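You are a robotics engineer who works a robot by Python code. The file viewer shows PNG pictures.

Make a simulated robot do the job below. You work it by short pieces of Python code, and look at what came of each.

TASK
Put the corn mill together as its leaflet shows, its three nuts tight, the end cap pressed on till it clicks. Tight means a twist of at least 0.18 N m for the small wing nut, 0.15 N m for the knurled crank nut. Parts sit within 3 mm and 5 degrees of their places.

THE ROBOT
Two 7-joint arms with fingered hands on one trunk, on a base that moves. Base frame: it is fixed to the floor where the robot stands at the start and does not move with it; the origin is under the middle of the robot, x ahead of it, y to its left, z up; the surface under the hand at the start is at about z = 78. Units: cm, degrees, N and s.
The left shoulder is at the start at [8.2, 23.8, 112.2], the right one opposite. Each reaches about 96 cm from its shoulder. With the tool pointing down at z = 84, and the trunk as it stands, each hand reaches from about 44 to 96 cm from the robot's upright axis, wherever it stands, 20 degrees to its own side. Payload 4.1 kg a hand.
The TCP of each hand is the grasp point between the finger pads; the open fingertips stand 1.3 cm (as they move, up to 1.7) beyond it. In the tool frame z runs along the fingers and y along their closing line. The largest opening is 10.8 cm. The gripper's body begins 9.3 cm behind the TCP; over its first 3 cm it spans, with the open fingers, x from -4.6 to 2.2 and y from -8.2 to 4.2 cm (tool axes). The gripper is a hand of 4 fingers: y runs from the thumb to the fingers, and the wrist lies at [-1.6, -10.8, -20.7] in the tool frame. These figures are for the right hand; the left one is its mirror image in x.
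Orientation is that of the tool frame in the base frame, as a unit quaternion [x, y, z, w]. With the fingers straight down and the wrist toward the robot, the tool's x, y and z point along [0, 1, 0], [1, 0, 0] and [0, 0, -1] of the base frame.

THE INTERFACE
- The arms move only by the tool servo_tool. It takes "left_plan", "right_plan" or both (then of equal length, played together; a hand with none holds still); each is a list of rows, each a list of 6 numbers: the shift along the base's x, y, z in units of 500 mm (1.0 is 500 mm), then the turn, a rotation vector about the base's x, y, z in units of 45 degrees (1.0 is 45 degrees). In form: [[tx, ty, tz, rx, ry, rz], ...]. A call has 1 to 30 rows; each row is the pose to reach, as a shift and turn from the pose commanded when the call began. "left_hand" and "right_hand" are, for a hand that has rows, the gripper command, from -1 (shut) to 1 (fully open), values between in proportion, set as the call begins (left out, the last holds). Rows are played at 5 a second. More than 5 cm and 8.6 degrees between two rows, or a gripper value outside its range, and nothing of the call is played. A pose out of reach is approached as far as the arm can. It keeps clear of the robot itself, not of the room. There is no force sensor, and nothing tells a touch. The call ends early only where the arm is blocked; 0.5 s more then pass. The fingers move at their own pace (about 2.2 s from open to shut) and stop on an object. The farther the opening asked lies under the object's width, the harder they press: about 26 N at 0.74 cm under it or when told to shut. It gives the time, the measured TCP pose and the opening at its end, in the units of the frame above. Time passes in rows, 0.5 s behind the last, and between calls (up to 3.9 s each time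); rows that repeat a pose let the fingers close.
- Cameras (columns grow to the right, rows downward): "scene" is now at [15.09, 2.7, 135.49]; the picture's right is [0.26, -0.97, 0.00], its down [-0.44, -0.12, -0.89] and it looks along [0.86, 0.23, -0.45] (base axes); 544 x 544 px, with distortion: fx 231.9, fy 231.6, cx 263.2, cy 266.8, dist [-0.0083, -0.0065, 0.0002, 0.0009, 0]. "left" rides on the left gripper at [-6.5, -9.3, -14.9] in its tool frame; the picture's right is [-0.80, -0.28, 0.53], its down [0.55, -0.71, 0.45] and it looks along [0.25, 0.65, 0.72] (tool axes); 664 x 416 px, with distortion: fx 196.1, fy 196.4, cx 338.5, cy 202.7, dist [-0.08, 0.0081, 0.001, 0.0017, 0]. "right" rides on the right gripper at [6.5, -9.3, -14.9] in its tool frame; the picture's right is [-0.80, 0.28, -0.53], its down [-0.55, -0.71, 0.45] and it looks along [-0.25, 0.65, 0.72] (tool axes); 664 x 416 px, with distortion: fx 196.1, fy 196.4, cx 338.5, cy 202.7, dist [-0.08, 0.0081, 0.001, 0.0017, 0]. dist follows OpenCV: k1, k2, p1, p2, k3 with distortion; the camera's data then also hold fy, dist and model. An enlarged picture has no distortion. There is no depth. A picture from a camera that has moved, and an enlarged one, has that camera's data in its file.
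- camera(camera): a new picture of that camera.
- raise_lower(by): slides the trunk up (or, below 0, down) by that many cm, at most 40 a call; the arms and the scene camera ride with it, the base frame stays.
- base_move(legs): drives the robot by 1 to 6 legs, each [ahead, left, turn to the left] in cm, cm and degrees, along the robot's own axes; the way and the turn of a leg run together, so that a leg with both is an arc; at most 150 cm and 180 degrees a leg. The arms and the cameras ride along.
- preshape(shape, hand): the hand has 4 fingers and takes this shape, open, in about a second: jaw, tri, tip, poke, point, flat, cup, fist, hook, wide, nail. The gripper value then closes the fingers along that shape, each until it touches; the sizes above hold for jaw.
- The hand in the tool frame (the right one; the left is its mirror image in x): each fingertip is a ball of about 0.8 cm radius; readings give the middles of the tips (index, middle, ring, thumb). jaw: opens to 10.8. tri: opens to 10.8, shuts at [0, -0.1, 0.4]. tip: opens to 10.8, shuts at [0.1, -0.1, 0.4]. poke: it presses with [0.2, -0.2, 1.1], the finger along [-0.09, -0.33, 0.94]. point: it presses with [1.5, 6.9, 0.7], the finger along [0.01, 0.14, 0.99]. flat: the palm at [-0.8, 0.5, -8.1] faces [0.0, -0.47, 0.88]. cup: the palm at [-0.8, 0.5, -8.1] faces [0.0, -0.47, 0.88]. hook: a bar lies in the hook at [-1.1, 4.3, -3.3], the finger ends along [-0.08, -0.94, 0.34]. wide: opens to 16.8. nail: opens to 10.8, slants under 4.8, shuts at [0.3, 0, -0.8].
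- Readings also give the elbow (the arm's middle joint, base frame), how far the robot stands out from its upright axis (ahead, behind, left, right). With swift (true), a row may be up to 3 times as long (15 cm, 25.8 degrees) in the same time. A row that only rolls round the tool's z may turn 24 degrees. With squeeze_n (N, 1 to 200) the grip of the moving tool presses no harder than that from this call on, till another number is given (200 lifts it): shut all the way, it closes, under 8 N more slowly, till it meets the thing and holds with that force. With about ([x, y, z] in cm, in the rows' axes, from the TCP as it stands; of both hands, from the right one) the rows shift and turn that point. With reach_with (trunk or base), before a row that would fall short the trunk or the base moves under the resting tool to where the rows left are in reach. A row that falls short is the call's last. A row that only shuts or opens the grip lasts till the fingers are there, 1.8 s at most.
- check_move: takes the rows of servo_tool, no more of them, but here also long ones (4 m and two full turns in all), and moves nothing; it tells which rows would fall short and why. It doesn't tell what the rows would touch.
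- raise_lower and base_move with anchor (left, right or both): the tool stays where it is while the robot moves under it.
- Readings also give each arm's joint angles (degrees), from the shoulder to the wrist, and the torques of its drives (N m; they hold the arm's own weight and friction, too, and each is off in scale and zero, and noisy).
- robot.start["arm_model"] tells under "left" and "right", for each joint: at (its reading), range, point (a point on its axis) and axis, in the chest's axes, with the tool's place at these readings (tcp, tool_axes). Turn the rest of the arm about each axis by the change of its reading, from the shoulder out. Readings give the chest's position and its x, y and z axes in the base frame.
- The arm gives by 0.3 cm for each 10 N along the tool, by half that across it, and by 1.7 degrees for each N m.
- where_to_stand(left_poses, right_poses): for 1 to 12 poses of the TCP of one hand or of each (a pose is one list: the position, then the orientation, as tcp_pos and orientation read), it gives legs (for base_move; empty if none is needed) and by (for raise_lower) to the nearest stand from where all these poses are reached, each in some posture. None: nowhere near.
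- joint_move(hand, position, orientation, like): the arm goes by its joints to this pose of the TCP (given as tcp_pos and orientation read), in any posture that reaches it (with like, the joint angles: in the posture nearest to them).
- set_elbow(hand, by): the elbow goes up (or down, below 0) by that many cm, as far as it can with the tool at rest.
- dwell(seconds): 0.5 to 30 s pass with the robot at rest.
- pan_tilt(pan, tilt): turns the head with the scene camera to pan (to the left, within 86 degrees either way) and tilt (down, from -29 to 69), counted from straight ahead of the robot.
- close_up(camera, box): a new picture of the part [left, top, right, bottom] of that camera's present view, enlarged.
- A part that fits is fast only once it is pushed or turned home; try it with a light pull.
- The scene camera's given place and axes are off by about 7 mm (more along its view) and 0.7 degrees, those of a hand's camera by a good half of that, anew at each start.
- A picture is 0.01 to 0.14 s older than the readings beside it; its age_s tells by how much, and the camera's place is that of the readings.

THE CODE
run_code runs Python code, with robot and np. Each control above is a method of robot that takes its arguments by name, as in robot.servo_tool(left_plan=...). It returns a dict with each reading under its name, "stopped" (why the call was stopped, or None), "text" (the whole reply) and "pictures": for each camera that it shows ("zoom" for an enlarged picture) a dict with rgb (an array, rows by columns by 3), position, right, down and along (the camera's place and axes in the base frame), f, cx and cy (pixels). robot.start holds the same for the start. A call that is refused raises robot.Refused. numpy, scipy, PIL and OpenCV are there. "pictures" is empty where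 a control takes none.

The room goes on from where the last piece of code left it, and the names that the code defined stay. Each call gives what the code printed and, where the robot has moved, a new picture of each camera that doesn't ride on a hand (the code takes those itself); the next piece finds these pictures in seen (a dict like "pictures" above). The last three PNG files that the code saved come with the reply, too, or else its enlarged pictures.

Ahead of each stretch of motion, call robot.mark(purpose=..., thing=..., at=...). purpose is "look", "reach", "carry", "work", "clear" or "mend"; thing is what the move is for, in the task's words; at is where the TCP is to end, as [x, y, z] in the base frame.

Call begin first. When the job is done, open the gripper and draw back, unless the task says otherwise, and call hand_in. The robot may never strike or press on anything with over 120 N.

Request:
begin()

```text
The code runs in /workdir/runs/start0.
clock: 0.0
left_tcp_pos: [54.33, 40.07, 106.36]
left_orientation: [0.707, 0.708, -0.001, 0.0]
left_width: 10.76
left_shape: jaw
left_fingertips: [[-0.9, 6.08, 0.43], [0.98, 6.13, 0.41], [2.83, 6.16, -0.03], [0.66, -6.12, 0.14]]
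left_joint angles: [32.1, 79.8, -2.3, 130.6, 74.1, -92.4, 48.9]
left_joint torques: [13.28, 15.67, 8.11, -1.49, -1.4, 0.54, 0.12]
left_elbow: [20.19, 60.32, 109.47]
right_tcp_pos: [66.27, -11.65, 105.03]
right_orientation: [0.707, 0.707, -0.002, 0.0]
right_width: 10.75
right_shape: jaw
right_fingertips: [[0.89, 6.04, 0.37], [-1.02, 6.19, 0.38], [-2.77, 6.18, 0.01], [-0.76, -6.06, 0.14]]
right_joint angles: [85.5, 53.1, -55.2, 95.1, -113.8, 88.0, -122.7]
right_joint torques: [21.67, 8.9, 8.13, -1.07, 0.06, -0.1, 0.45]
right_elbow: [41.96, -42.72, 118.75]
trunk travel left (down, up): [-62.5, 31.5]
robot x, y, heading: [0.05, 0.14, -0.0]
stands out: [74.4, 28.9, 68.3, 50.6]
chest position: [0.44, 0.12, 111.77]
chest axes: [[1.0, 0.0, -0.0039], [0.0, 1.0, -0.001], [0.0039, 0.001, 1.0]]
head pan, tilt: [15.0, 26.7]
at 0 s; pictures: scene
```

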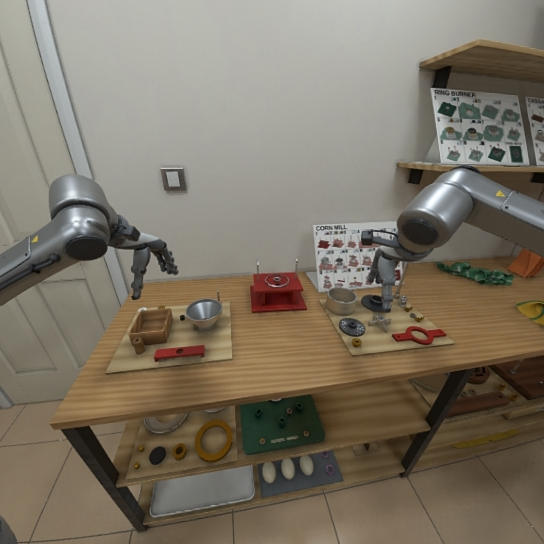

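```python
from PIL import Image
import os
def save(p,name):
    Image.fromarray(p['rgb']).save(name)
def cu(cam,box,name):
    r=robot.close_up(camera=cam,box=box); p=r['pictures']['zoom']; save(p,name); return p
p=cu('scene',[305,205,405,305],'a.png'); print({k:v for k,v in p.items() if k!='rgb'}, p['rgb'].shape)
p=cu('scene',[100,260,240,400],'b.png')
p=cu('scene',[315,250,455,390],'c.png')
print(robot.start.keys())
print(robot.start['arm_model'])
```

```text
{'position': array([ 15.09,   2.7 , 135.49]), 'right': array([ 0.2587, -0.966 ,  0.    ]), 'down': array([-0.4382, -0.1174, -0.8912]), 'along': array([ 0.8608,  0.2306, -0.4537]), 'f': 1255.3, 'cx': -226.1, 'cy': 336.4, 'age_s': 0.033} (544, 544, 3)
dict_keys(['stopped', 'text', 'clock', 'left_tcp_pos', 'left_orientation', 'left_width', 'left_shape', 'left_fingertips', 'left_joint angles', 'left_joint torques', 'left_elbow', 'right_tcp_pos', 'right_orientation', 'right_width', 'right_shape', 'right_fingertips', 'right_joint angles', 'right_joint torques', 'right_elbow', 'trunk travel left (down, up)', 'robot x, y, heading', 'stands out', 'chest position', 'chest axes', 'head pan, tilt', 'pictures', 'arm_model'])
{'left': {'at': [32.08, 79.83, -2.28, 130.56, 74.12, -92.42, 48.85], 'range': [[-66.0, 170.0], [-23.0, 147.0], [-147.0, 147.0], [2.0, 144.0], [-164.0, 164.0], [-115.0, 115.0], [-172.0, 172.0]], 'point': [[6.56, 16.45, 0.07], [7.71, 23.71, 0.4], [10.52, 34.78, -0.83], [19.8, 60.08, -2.22], [27.41, 54.1, 3.06], [42.46, 41.49, 15.74], [45.8, 41.5, 11.37]], 'axis': [[0.0012, -0.955, -0.2965], [0.8453, -0.1575, 0.5106], [-0.2446, -0.9636, 0.1076], [0.4411, -0.2094, -0.8727], [-0.497, 0.7527, -0.4318], [-0.5981, -0.6576, -0.458], [-0.6072, -0.0011, 0.7945]], 'slides': [False, False, False, False, False, False,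 False], 'tcp': [53.43, 39.9, -4.88], 'tool_axes': [[-0.0002, 1.0, 0.0012], [1.0, 0.0002, 0.0068], [0.0068, 0.0012, -1.0]]}, 'right': {'at': [85.48, 53.07, -55.24, 95.09, -113.78, 88.01, -122.72], 'range': [[-66.0, 170.0], [-23.0, 147.0], [-147.0, 147.0], [2.0, 144.0], [-164.0, 164.0], [-115.0, 115.0], [-172.0, 172.0]], 'point': [[6.56, -16.68, 0.04], [8.72, -23.45, 1.95], [17.99, -30.1, 3.27], [41.28, -43.12, 7.34], [48.72, -35.83, 10.97], [54.46, -13.44, 14.41], [57.8, -13.43, 10.04]], 'axis': [[-0.0012, -0.9556, 0.2945], [-0.075, -0.2936, -0.953], [0.8073, -0.5789, 0.1148], [-0.2721, -0.1925, 0.9428], [0.45, 0.8406, 0.3015], [-0.6686, 0.5409, -0.5103], [0.6073, 0.0011, -0.7945]], 'slides': [False, False, False, False, False, False, False], 'tcp': [65.43, -11.79, -6.21], 'tool_axes': [[-0.0003, 1.0, 0.0012], [1.0, 0.0003, 0.0069], [0.0069, 0.0012, -1.0]]}}
at 0 s; pictures: a.png, b.png, c.png
```

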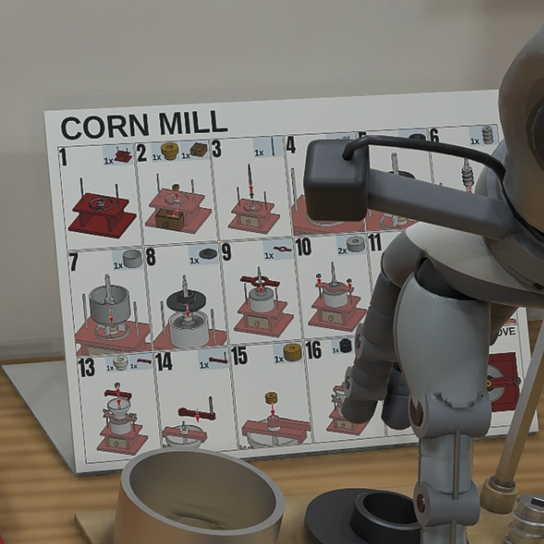

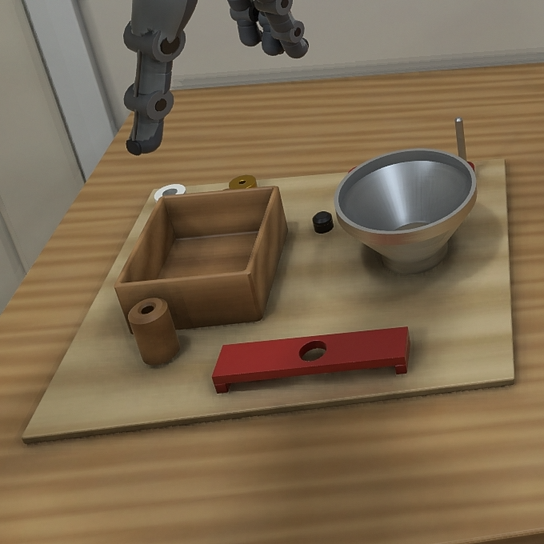

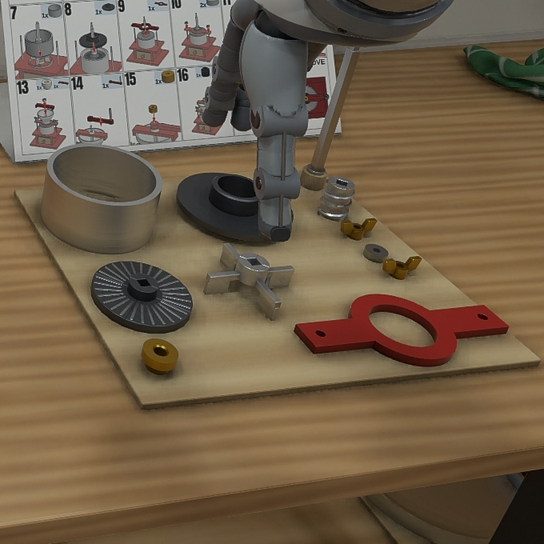

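```python
r=robot.camera(camera='right'); pr=r['pictures']['right']; save(pr,'a.png'); print({k:v for k,v in pr.items() if k!='rgb'})
r=robot.camera(camera='left'); pl=r['pictures']['left']; save(pl,'b.png'); print({k:v for k,v in pl.items() if k!='rgb'})
p=cu('scene',[235,245,325,335],'c.png')
```

```text
{'position': array([ 57.07,  -4.94, 119.86]), 'right': array([ 0.2847, -0.7967,  0.5332]), 'down': array([-0.7058, -0.5506, -0.4458]), 'along': array([ 0.6488, -0.2493, -0.7189]), 'f': 196.1, 'cx': 338.5, 'cy': 202.7, 'fy': 196.4, 'dist': array([-0.08  ,  0.0081,  0.001 ,  0.0017,  0.    ]), 'model': 'radial', 'age_s': 0.041}
{'position': array([ 45.03,  33.62, 121.16]), 'right': array([-0.2833, -0.7989, -0.5306]), 'down': array([-0.7068,  0.5479, -0.4474]), 'along': array([ 0.6482,  0.2482, -0.7199]), 'f': 196.1, 'cx': 338.5, 'cy': 202.7, 'fy': 196.4, 'dist': array([-0.08  ,  0.0081,  0.001 ,  0.0017,  0.    ]), 'model': 'radial', 'age_s': 0.051}
at 0 s; pictures: a.png, b.png, c.png
```

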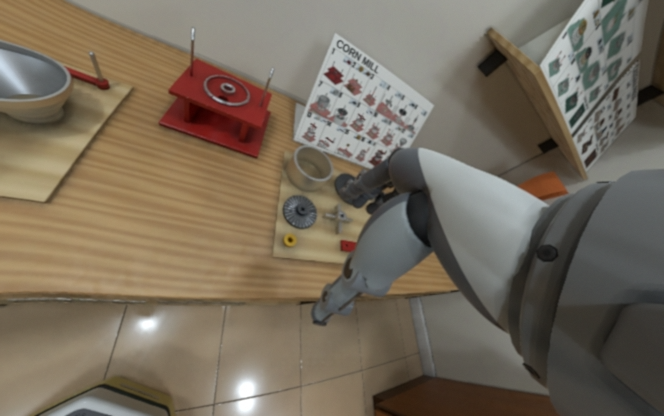

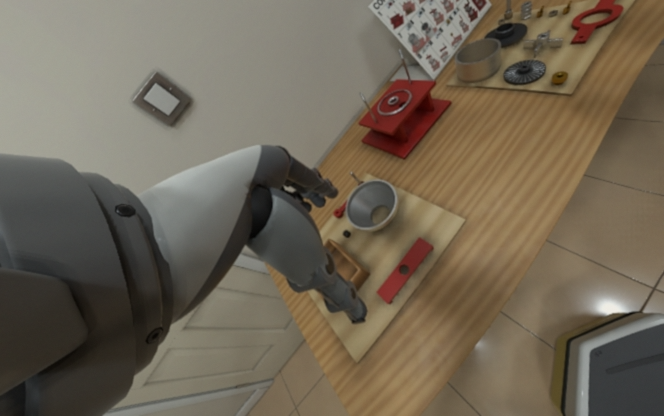

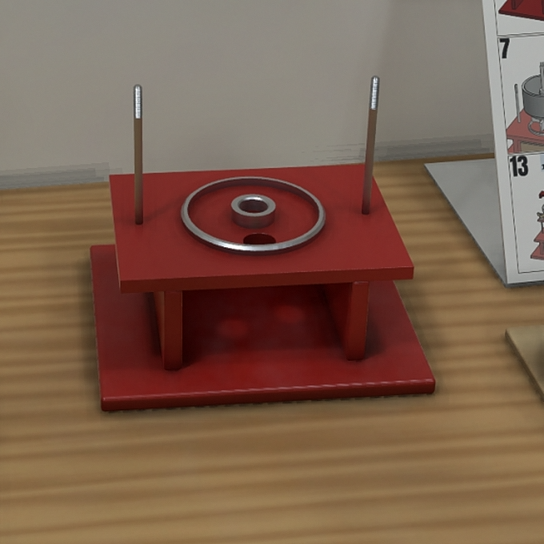

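```python
p=cu('right',[290,30,440,180],'a.png'); print(p['rgb'].shape,p['f'])
p=cu('right',[290,40,375,125],'b.png'); print(p['rgb'].shape,p['f'])
p=cu('right',[350,70,435,155],'c.png'); print(p['rgb'].shape,p['f'])
```

```text
(415, 664, 3) 488.9
(415, 664, 3) 854.5
(415, 664, 3) 877.4
at 0 s; pictures: a.png, b.png, c.png
```

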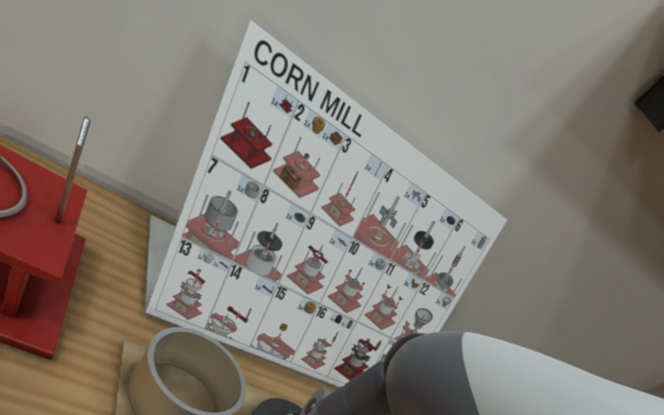

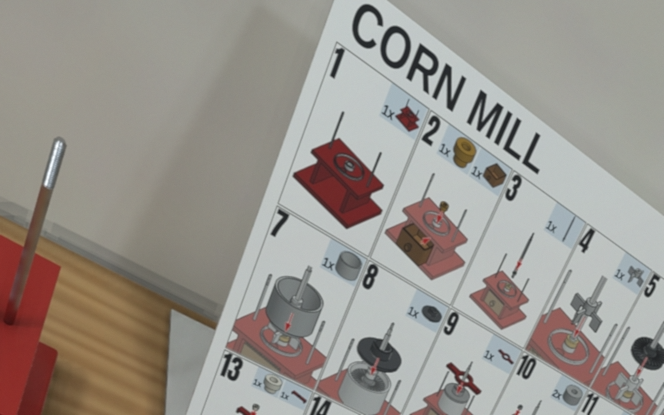

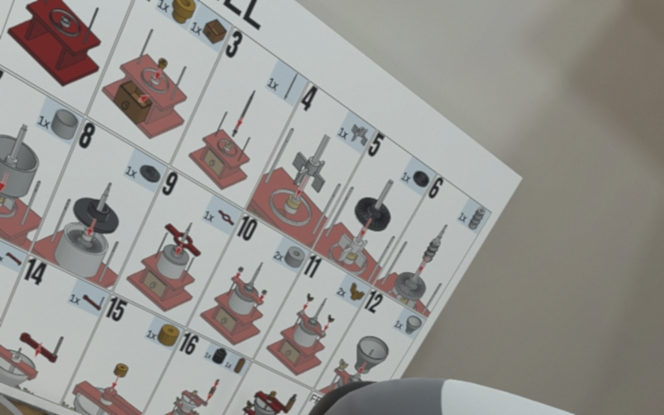

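```python
import cv2
def ray(p,u,v):
    if 'dist' in p and p.get('dist') is not None:
        K=np.array([[p['f'],0,p['cx']],[0,p.get('fy',p['f']),p['cy']],[0,0,1]])
        x,y=cv2.undistortPointsIter(np.array([[[u,v]]],float),K,np.array(p['dist']),None,None,(3,100,1e-9))[0,0]
    else:
        x=(u-p['cx'])/p['f']; y=(v-p['cy'])/p['f']
    d=np.array(p['right'])*x+np.array(p['down'])*y+np.array(p['along'])
    return np.array(p['position'],float), d/np.linalg.norm(d)
def proj(p,X):
    X=np.asarray(X,float); d=X-np.array(p['position'])
    x=d@np.array(p['right']); y=d@np.array(p['down']); z=d@np.array(p['along'])
    x=x/z;y=y/z
    if 'dist' in p and p.get('dist') is not None:
        k1,k2,p1,p2,k3=p['dist']; r2=x*x+y*y; s=1+k1*r2+k2*r2**2+k3*r2**3
        x,y=x*s+2*p1*x*y+p2*(r2+2*x*x), y*s+p1*(r2+2*y*y)+2*p2*x*y
    return np.stack([p['f']*x+p['cx'], p.get('fy',p['f'])*y+p['cy']],-1)
def onz(p,u,v,z):
    o,d=ray(p,u,v); return o+d*(z-o[2])/d[2]
def tri(*obs):
    A=np.zeros((3,3));b=np.zeros(3);R=[]
    for p,u,v in obs:
        o,d=ray(p,u,v); M=np.eye(3)-np.outer(d,d); A+=M;b+=M@o;R.append((o,M))
    X=np.linalg.solve(A,b)
    return X,[round(float(np.linalg.norm(M@(X-o))),2) for o,M in R]
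def zoom(cam,box):
    return robot.close_up(camera=cam,box=[float(b) for b in box])['pictures']['zoom']
pa=zoom('right',[290,30,440,180])
tiles=[zoom('right',[x,y,x+110,y+69]) for x in (285,340) for y in (28,75,115)]
# leaflet plane via homography from picture pa
cs=np.float32([[251,21],[508,220],[400,415],[146,312]])
# use rays -> approximate plane by scene
ps=zoom('scene',[305,205,405,305])
TL,e1=tri((pa,251,21),(ps,43,111)); BL,e2=tri((pa,146,312),(ps,76,474)); TR,e3=tri((pa,508,220),(ps,496,89))
print(TL,e1,BL,e2,TR,e3)
def render(pics,O,U,V,W,H):
    uu,vv=np.meshgrid(np.linspace(0,1,W),np.linspace(0,1,H))
    X=O+uu[...,None]*U+vv[...,None]*V
    out=np.zeros((H,W,3),np.float32);wt=np.zeros((H,W,1),np.float32)
    for p in pics:
        q=proj(p,X).astype(np.float32); h,w=p['rgb'].shape[:2]
        m=np.minimum(np.minimum(q[...,0],w-1-q[...,0]),np.minimum(q[...,1],h-1-q[...,1])).clip(0,30)[...,None]
        out+=m*cv2.remap(p['rgb'],q[...,0],q[...,1],cv2.INTER_CUBIC); wt+=m
    return (out/np.maximum(wt,1e-6)).clip(0,255).astype(np.uint8)
im=render(tiles,TL,TR-TL,BL-TL,1800,1300)
Image.fromarray(im[:,:950]).save('a.png');Image.fromarray(im[:,850:]).save('b.png')
```

```text
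[115.34313588   7.24249899 105.72979591] [0.17, 0.17] [102.97255298   1.39800632  80.28625933] [0.23, 0.23] [137.22434373 -30.80696366 104.60630452] [0.16, 0.16]
at 0 s; pictures: a.png, b.png
```

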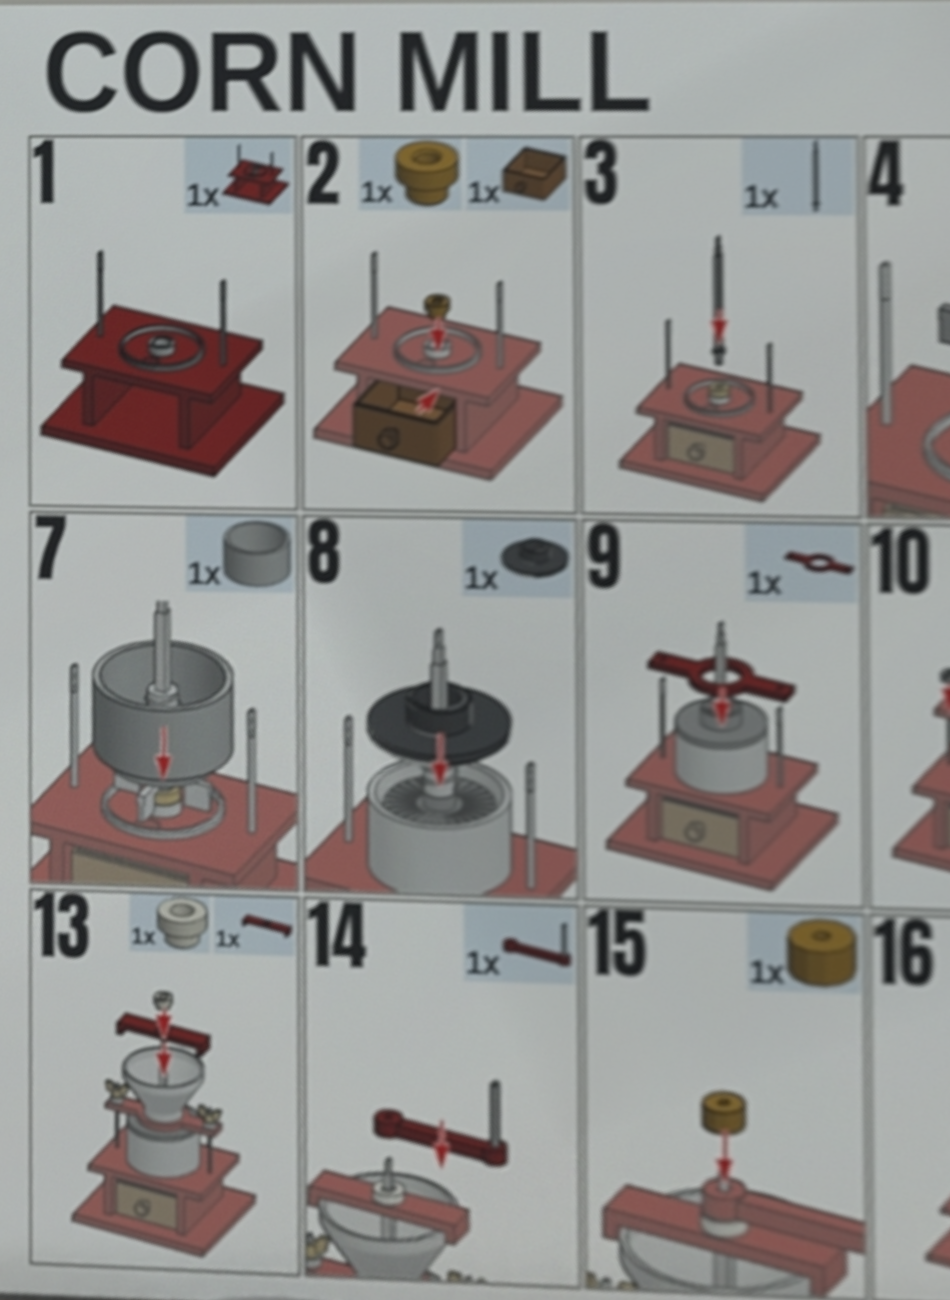

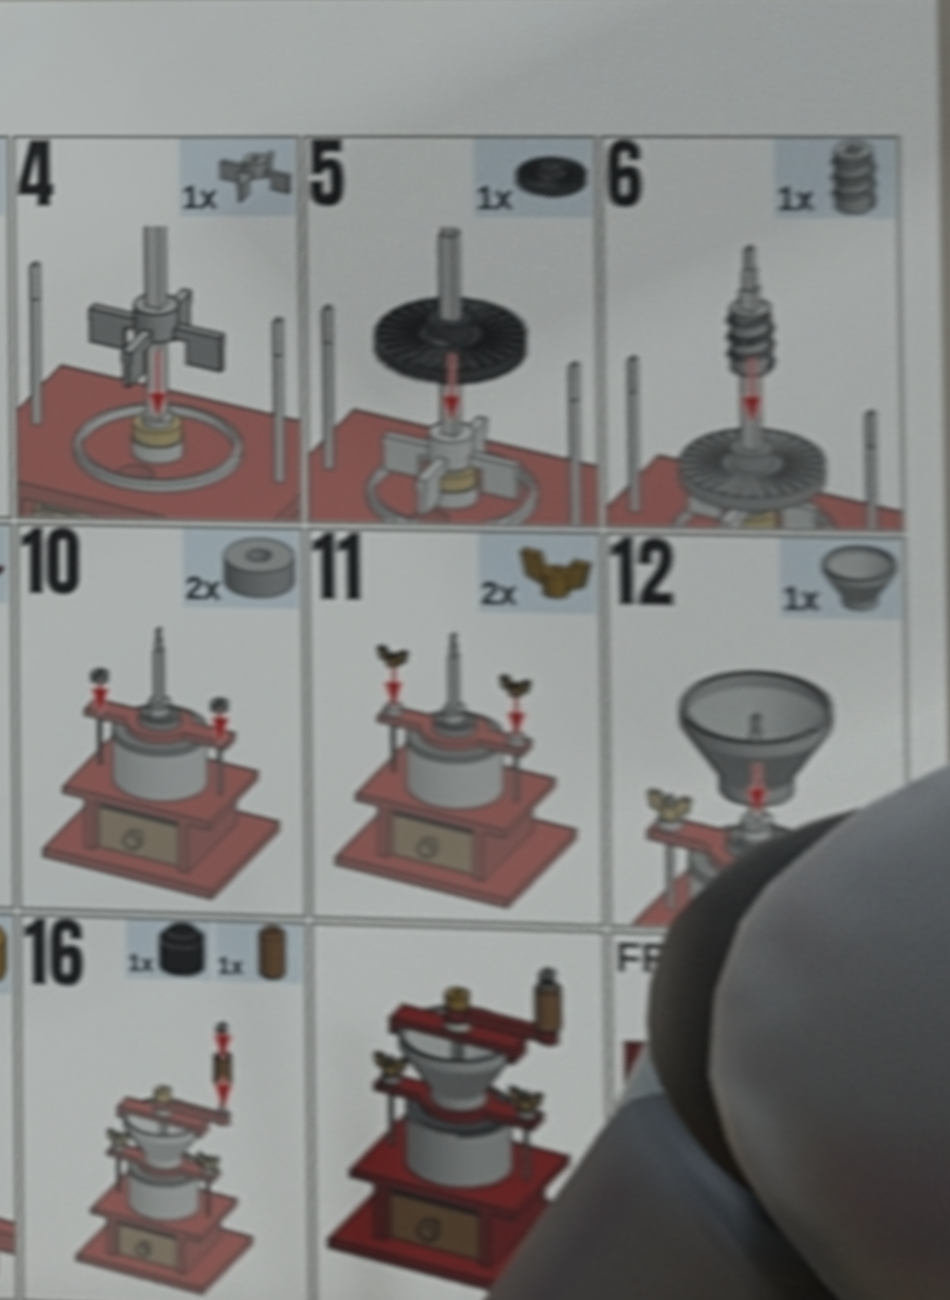

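```python
S0=robot.camera(camera='scene')['pictures']['scene']
def topview(pics,z,x0,x1,y0,y1,s=12):
    # image up = +x, left = +y
    O=np.array([x1,y1,z]);U=np.array([0,y0-y1,0]);V=np.array([x0-x1,0,0])
    return render(pics,O,U,V,int((y1-y0)*s),int((x1-x0)*s))
def grid(im,x0,x1,y0,y1,s,step=10):
    im=im.copy()
    for x in np.arange(np.ceil(x0/step)*step,x1,step):
        v=int((x1-x)*s); cv2.line(im,(0,v),(im.shape[1],v),(0,255,255),1); cv2.putText(im,'x%g'%x,(2,v-2),0,0.45,(0,0,255),1)
    for y in np.arange(np.ceil(y0/step)*step,y1,step):
        u=int((y1-y)*s); cv2.line(im,(u,0),(u,im.shape[0]),(0,255,255),1); cv2.putText(im,'y%g'%y,(u+2,12),0,0.45,(0,0,255),1)
    return im
tl=[zoom('scene',[x,y,x+91,y+91]) for x in range(60,470,70) for y in (235,305,375)]
im=grid(topview(tl,78,45,125,-55,75,10),45,125,-55,75,10)
Image.fromarray(im).save('a.png')
zb=zoom('scene',[235,245,326,336])
zr=zoom('right',[150,15,290,165]); save(zr,'b.png')
zl=zoom('left',[335,45,465,165]); save(zl,'c.png')
```

```text
at 0 s; pictures: a.png, b.png, c.png
```

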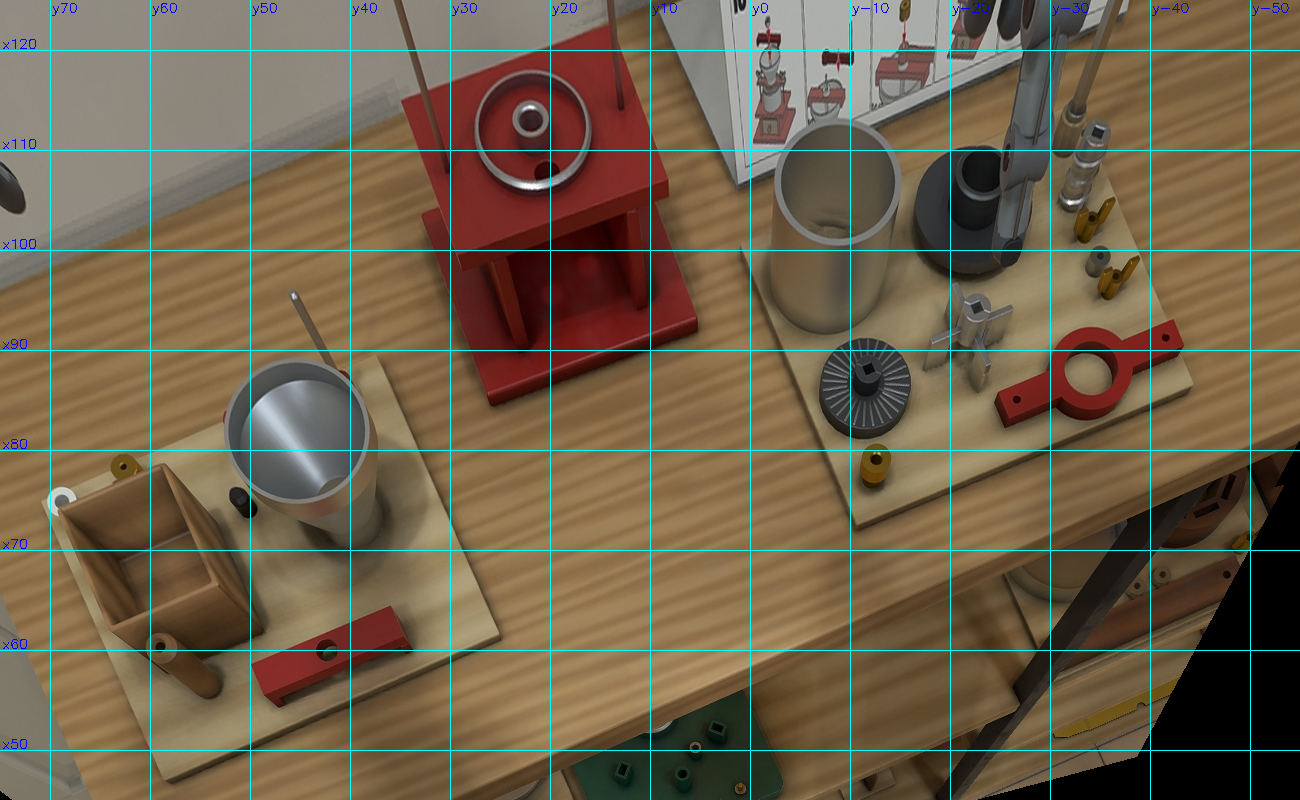

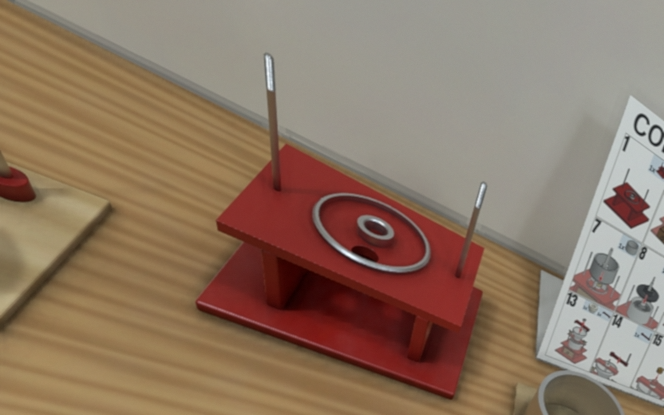

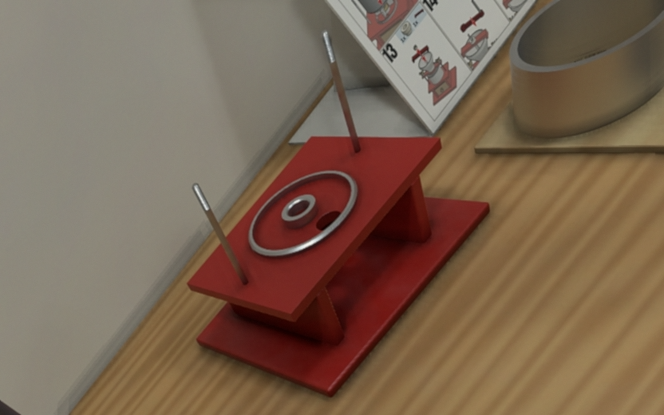

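```python
np.set_printoptions(precision=2,suppress=True,linewidth=160)
zb=zoom('scene',[235,245,325,335])
pts={'studL':((138,86),(268,55),(195,185)),'studR':((375,77),(484,183),(326,32)),
'studLb':((139,222),(277,188),(244,281)),'studRb':((366,212),(460,276),(357,150)),
'boss':((254,205),(376,226),(298,207)),
'topFL':((120,281),(218,222),(294,313)),'topFR':((413,267),(461,320),(441,138)),
'topBL':((109,175),(285,145),(189,284)),'topBR':((374,166),(484,247),(311,137)),
'baseFL':((101,399),(197,300),(331,388)),'baseFR':((435,381),(455,391),(489,203))}
G0={}
for k,(a,b,c) in pts.items():
    X,e=tri((zb,*a),(zr,*b),(zl,*c)); G0[k]=X; print(k,X,e)
T0={'scene':tl,'zb':zb,'zr':zr,'zl':zl}
T0['right']=[zoom('right',[x,y,x+110,y+69]) for x,y in [(270,140),(270,195),(0,30),(40,50),(170,25),(170,80),(200,55)]]
T0['left']=[zoom('left',[x,y,x+110,y+69]) for x,y in [(450,0),(530,0),(490,40),(320,170),(350,230),(350,60),(360,100)]]
save(T0['left'][0],'a.png');save(T0['left'][1],'b.png');save(T0['left'][3],'c.png')
```

```text
studL [92.77 26.05 97.11] [0.51, 0.17, 0.42]
studR [98.24 11.55 97.07] [0.46, 0.22, 0.42]
studLb [92.84 26.1  87.05] [0.44, 0.15, 0.34]
studRb [98.74 11.52 86.72] [0.39, 0.19, 0.38]
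boss [95.58 18.82 87.94] [0.46, 0.22, 0.41]
topFL [85.61 25.05 86.94] [0.39, 0.03, 0.41]
topFR [92.42  7.7  87.01] [0.36, 0.51, 0.52]
topBL [98.35 29.91 87.  ] [0.55, 0.11, 0.53]
topBR [105.63  12.33  86.68] [0.76, 0.5, 0.49]
baseFL [82.86 25.52 79.89] [0.21, 0.14, 0.34]
baseFR [90.87  5.47 79.48] [0.34, 0.41, 0.48]
at 0 s; pictures: a.png, b.png, c.png
```

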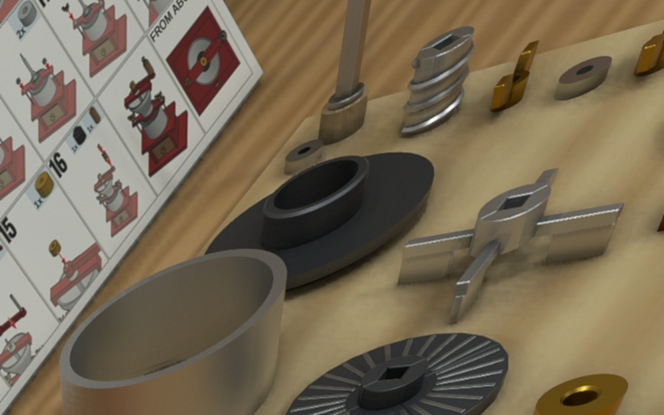

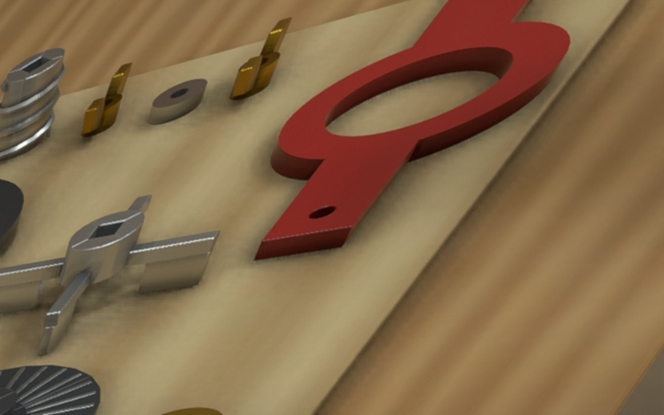

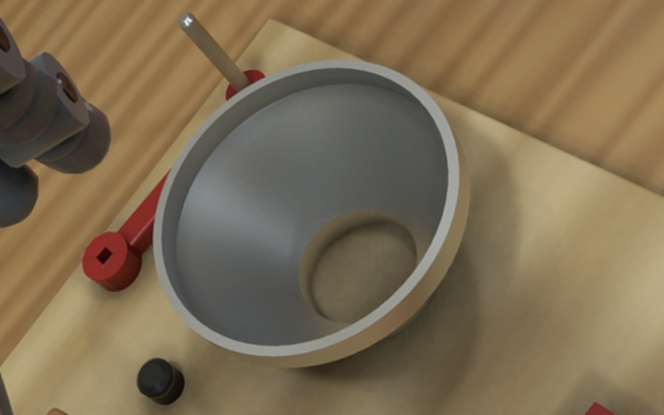

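```python
TH=np.radians(21.6); U=np.array([np.cos(TH),np.sin(TH),0]); V=np.array([-np.sin(TH),np.cos(TH),0]); Z=np.array([0,0,1.])
def st(X): return np.array([X@U,X@V,X[2]])
for uv in [(51,424),(300,387),(540,356)]: print('edge',st(onz(S0,*uv,78)))
print('leg foot',st(onz(S0,143,530,0)),st(onz(S0,406,477,0)))
print('mill',st(G0['boss']))
for z in (5,15,25,35):
    print(z,[onz(pr,*uv,z)[:2] for uv in [(107,378),(175,402),(50,405)]],[onz(pl,*uv,z)[:2] for uv in [(560,340),(650,315),(550,400)]])
save(zoom('right',[0,290,220,416]),'a.png'); save(zoom('left',[444,278,664,416]),'b.png'); save(zoom('scene',[40,300,544,544]),'c.png')
```

```text
edge [51.42 43.39 78.  ]
edge [ 54.66 -17.65  78.  ]
edge [ 55.29 -95.79  78.  ]
leg foot [52.77 41.43  0.  ] [ 57.04 -74.78   0.  ]
mill [ 95.8  -17.68  87.94]
5 [array([26.49, 12.79]), array([ 26.84, -12.78]), array([17.54, 21.28])] [array([25.88, 10.59]), array([ 22.8 , -18.28]), array([11.4 , 26.39])]
15 [array([29.15, 11.24]), array([ 29.48, -12.09]), array([20.99, 18.99])] [array([27.53, 12.57]), array([ 24.71, -13.81]), array([14.3 , 27.01])]
25 [array([31.82,  9.7 ]), array([ 32.11, -11.41]), array([24.43, 16.71])] [array([29.18, 14.55]), array([26.63, -9.34]), array([17.19, 27.63])]
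35 [array([34.48,  8.16]), array([ 34.74, -10.73]), array([27.87, 14.43])] [array([30.83, 16.54]), array([28.54, -4.88]), array([20.09, 28.26])]
at 0 s; pictures: a.png, b.png, c.png
```

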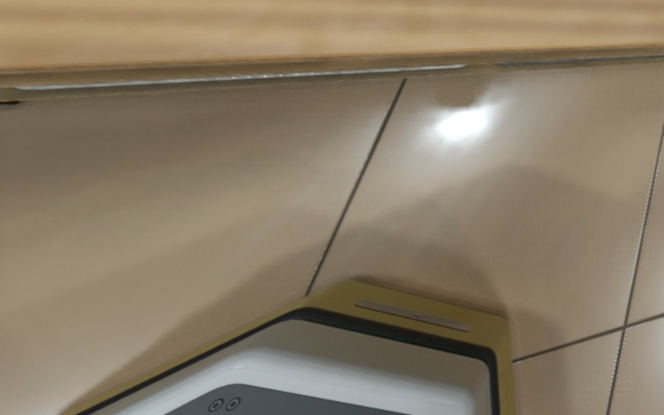

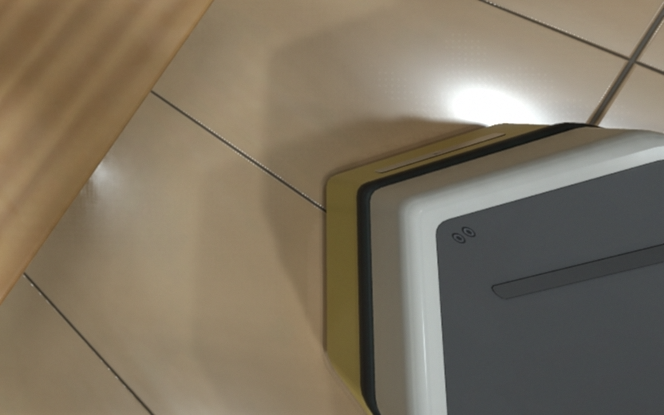

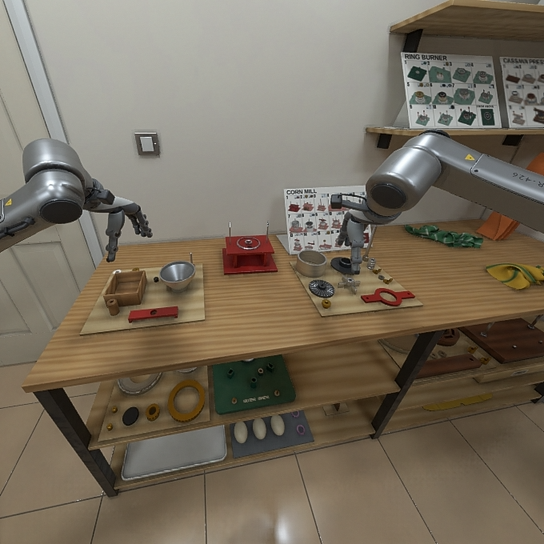

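```python
def xyz(s,t,z): return U*s+V*t+Z*z
goal=xyz(23.0,-17.7,0)-np.array([0.05,0.14,0]); h=TH/2
leg=np.array([[np.cos(h),np.sin(h)],[-np.sin(h),np.cos(h)]])@goal[:2]/(np.sin(h)/h)
print(leg)
robot.mark(purpose='reach',thing='corn mill and its parts',at=[float(a) for a in xyz(89.3,-29.4,105)])
R=robot.base_move(legs=[[float(leg[0]),float(leg[1]),21.6]])
print(R['text'])
R=robot.pan_tilt(pan=0,tilt=38)
print(R['text'])
```

```text
[ 25.99 -13.28]
clock: 2.2
left_tcp_pos: [63.3, 49.1, 106.53]
left_orientation: [0.562, 0.827, 0.0, 0.0]
left_width: 10.76
left_shape: jaw
left_fingertips: [[-0.9, 6.08, 0.43], [0.98, 6.13, 0.41], [2.83, 6.16, -0.03], [0.66, -6.12, 0.14]]
left_joint angles: [32.0, 79.9, -2.1, 130.7, 74.3, -92.4, 48.9]
left_joint torques: [13.63, 14.97, 7.86, -1.74, -1.42, 0.66, 0.1]
left_elbow: [24.29, 55.52, 109.66]
right_tcp_pos: [93.25, 5.5, 105.25]
right_orientation: [0.562, 0.827, 0.0, 0.0]
right_width: 10.75
right_shape: jaw
right_fingertips: [[0.89, 6.04, 0.37], [-1.02, 6.19, 0.38], [-2.77, 6.18, 0.01], [-0.76, -6.06, 0.14]]
right_joint angles: [85.6, 53.2, -55.2, 95.3, -113.7, 88.2, -122.6]
right_joint torques: [19.86, 7.87, 7.39, -1.72, -0.09, -0.12, 0.47]
right_elbow: [82.63, -32.89, 119.17]
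trunk travel left (down, up): [-62.5, 31.5]
robot x, y, heading: [27.88, -8.26, 21.7]
stands out: [74.1, 28.9, 68.3, 50.6]
chest position: [27.89, -7.71, 111.78]
chest axes: [[0.9299, 0.3678, -0.0021], [-0.3678, 0.9299, -0.0014], [0.0015, 0.002, 1.0]]
head pan, tilt: [15.0, 26.7]
clock: 3.4
left_tcp_pos: [63.37, 49.23, 106.5]
left_orientation: [0.562, 0.827, 0.0, 0.0]
left_width: 10.76
left_shape: jaw
left_fingertips: [[-0.9, 6.08, 0.43], [0.98, 6.13, 0.41], [2.83, 6.16, -0.03], [0.66, -6.12, 0.14]]
left_joint angles: [32.1, 79.8, -2.2, 130.6, 74.2, -92.4, 48.9]
left_joint torques: [13.53, 16.02, 7.86, -1.57, -1.46, 0.54, 0.13]
left_elbow: [24.42, 55.45, 109.36]
right_tcp_pos: [93.55, 5.53, 104.99]
right_orientation: [0.562, 0.827, -0.002, 0.0]
right_width: 10.75
right_shape: jaw
right_fingertips: [[0.89, 6.04, 0.37], [-1.02, 6.19, 0.38], [-2.77, 6.18, 0.01], [-0.76, -6.06, 0.14]]
right_joint angles: [85.5, 53.1, -55.3, 95.2, -113.7, 88.1, -122.7]
right_joint torques: [20.6, 7.89, 8.08, -1.4, 0.12, -0.09, 0.35]
right_elbow: [82.45, -32.76, 119.21]
trunk travel left (down, up): [-62.5, 31.5]
robot x, y, heading: [27.87, -8.26, 21.7]
stands out: [74.4, 28.9, 68.3, 50.6]
chest position: [28.01, -7.76, 111.8]
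chest axes: [[0.93, 0.3674, -0.0038], [-0.3674, 0.93, -0.001], [0.0032, 0.0024, 1.0]]
head pan, tilt: [0.1, 38.0]
at 3 s; pictures: scene
```

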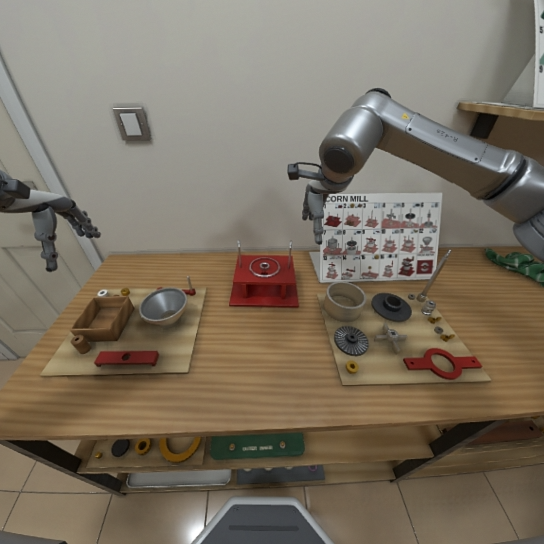

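```python
LAST=R
S1=seen['scene']; print({k:v for k,v in S1.items() if k!='rgb'})
def zc(cam,u,v,k=6):
    if cam=='scene': w=h=544/k
    else: w=664/k;h=416/k
    W,H=(544,544) if cam=='scene' else (664,416)
    u=min(max(u,w/2),W-w/2); v=min(max(v,h/2),H-h/2)
    return zoom(cam,[u-w/2,v-h/2,u+w/2,v+h/2])
def up(p,name,k=2):
    Image.fromarray(cv2.resize(p['rgb'],None,fx=k,fy=k,interpolation=cv2.INTER_CUBIC)).save(name)
A1={'mill':zc('scene',265,275),'r1':zc('scene',362,335),'r2':zc('scene',425,290),'r3':zc('scene',440,345),'l1':zc('scene',105,322),'l2':zc('scene',165,315),'l3':zc('scene',120,345),'r4':zc('scene',360,300),'leaf':zc('scene',405,250)}
up(A1['r1'],'a.png');up(A1['r2'],'b.png');up(A1['r3'],'c.png')
```

```text
{'position': array([ 41.42,  -2.47, 133.6 ]), 'right': array([ 0.37, -0.93,  0.  ]), 'down': array([-0.57, -0.23, -0.79]), 'along': array([ 0.73,  0.29, -0.62]), 'f': 231.9, 'cx': 263.2, 'cy': 266.8, 'fy': 231.6, 'dist': array([-0.01, -0.01,  0.  ,  0.  ,  0.  ]), 'model': 'radial', 'age_s': 0.028}
at 3 s; pictures: a.png, b.png, c.png
```

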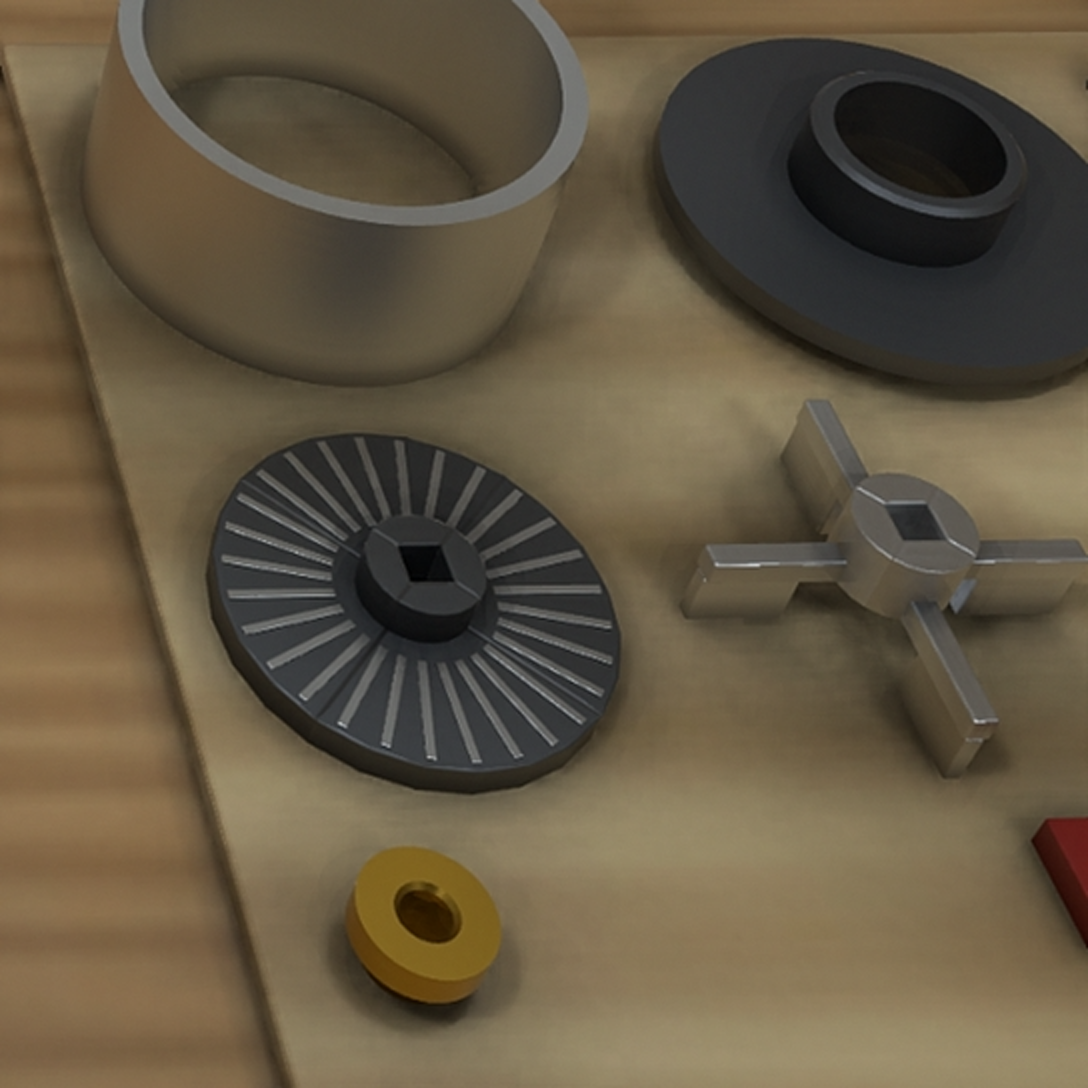

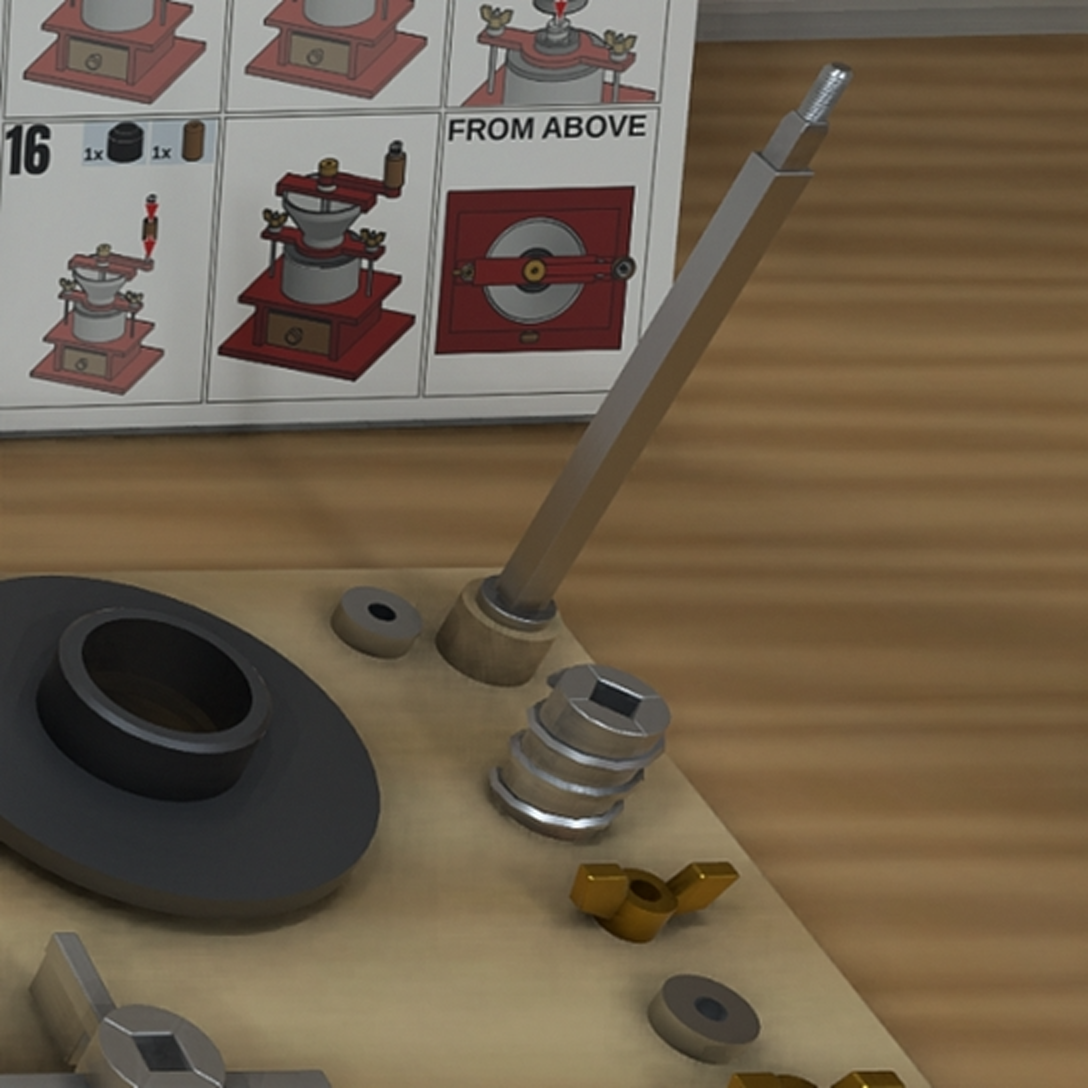

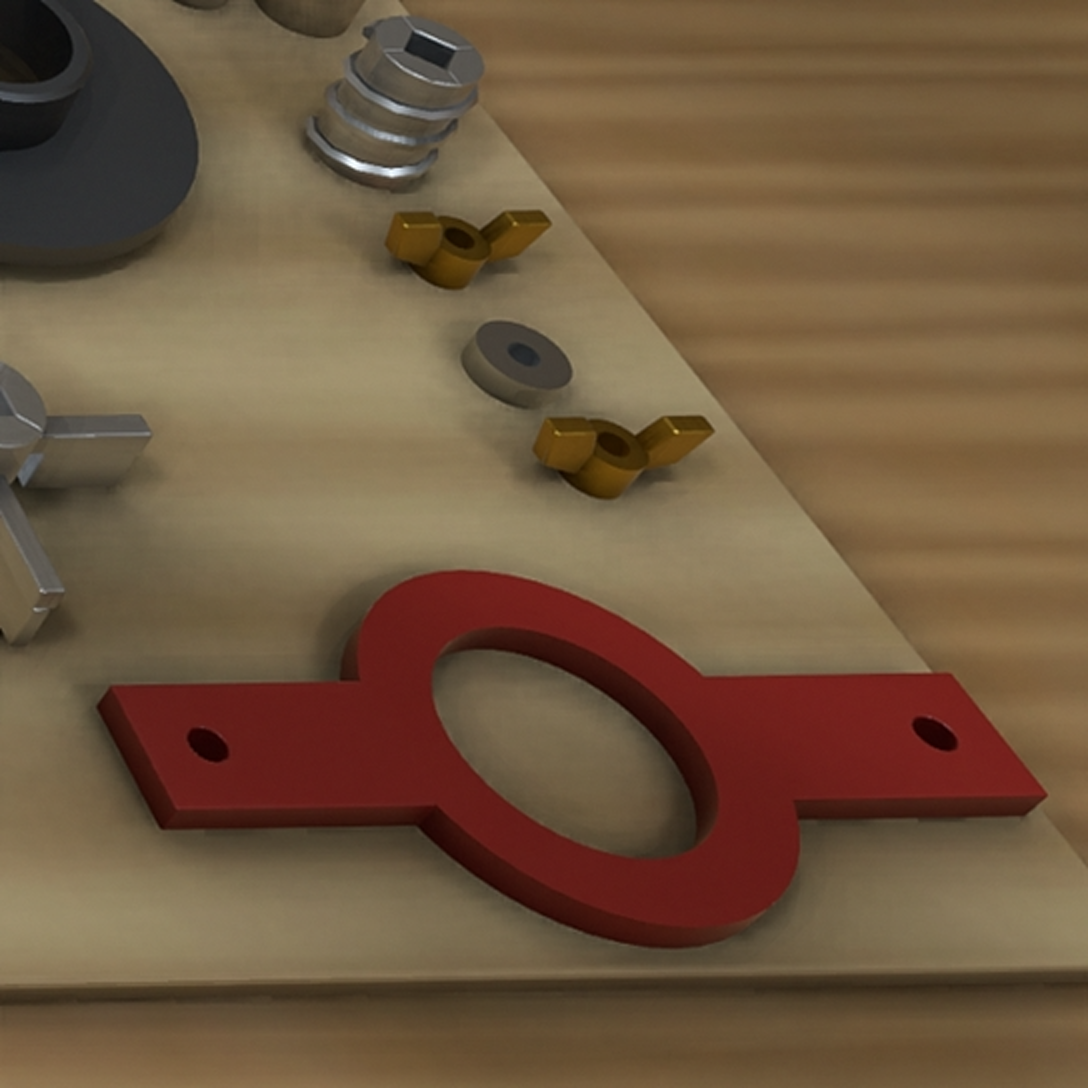

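```python
up(A1['l1'],'a.png');up(A1['l2'],'b.png');up(A1['leaf'],'c.png')
```

```text
at 3 s; pictures: a.png, b.png, c.png
```

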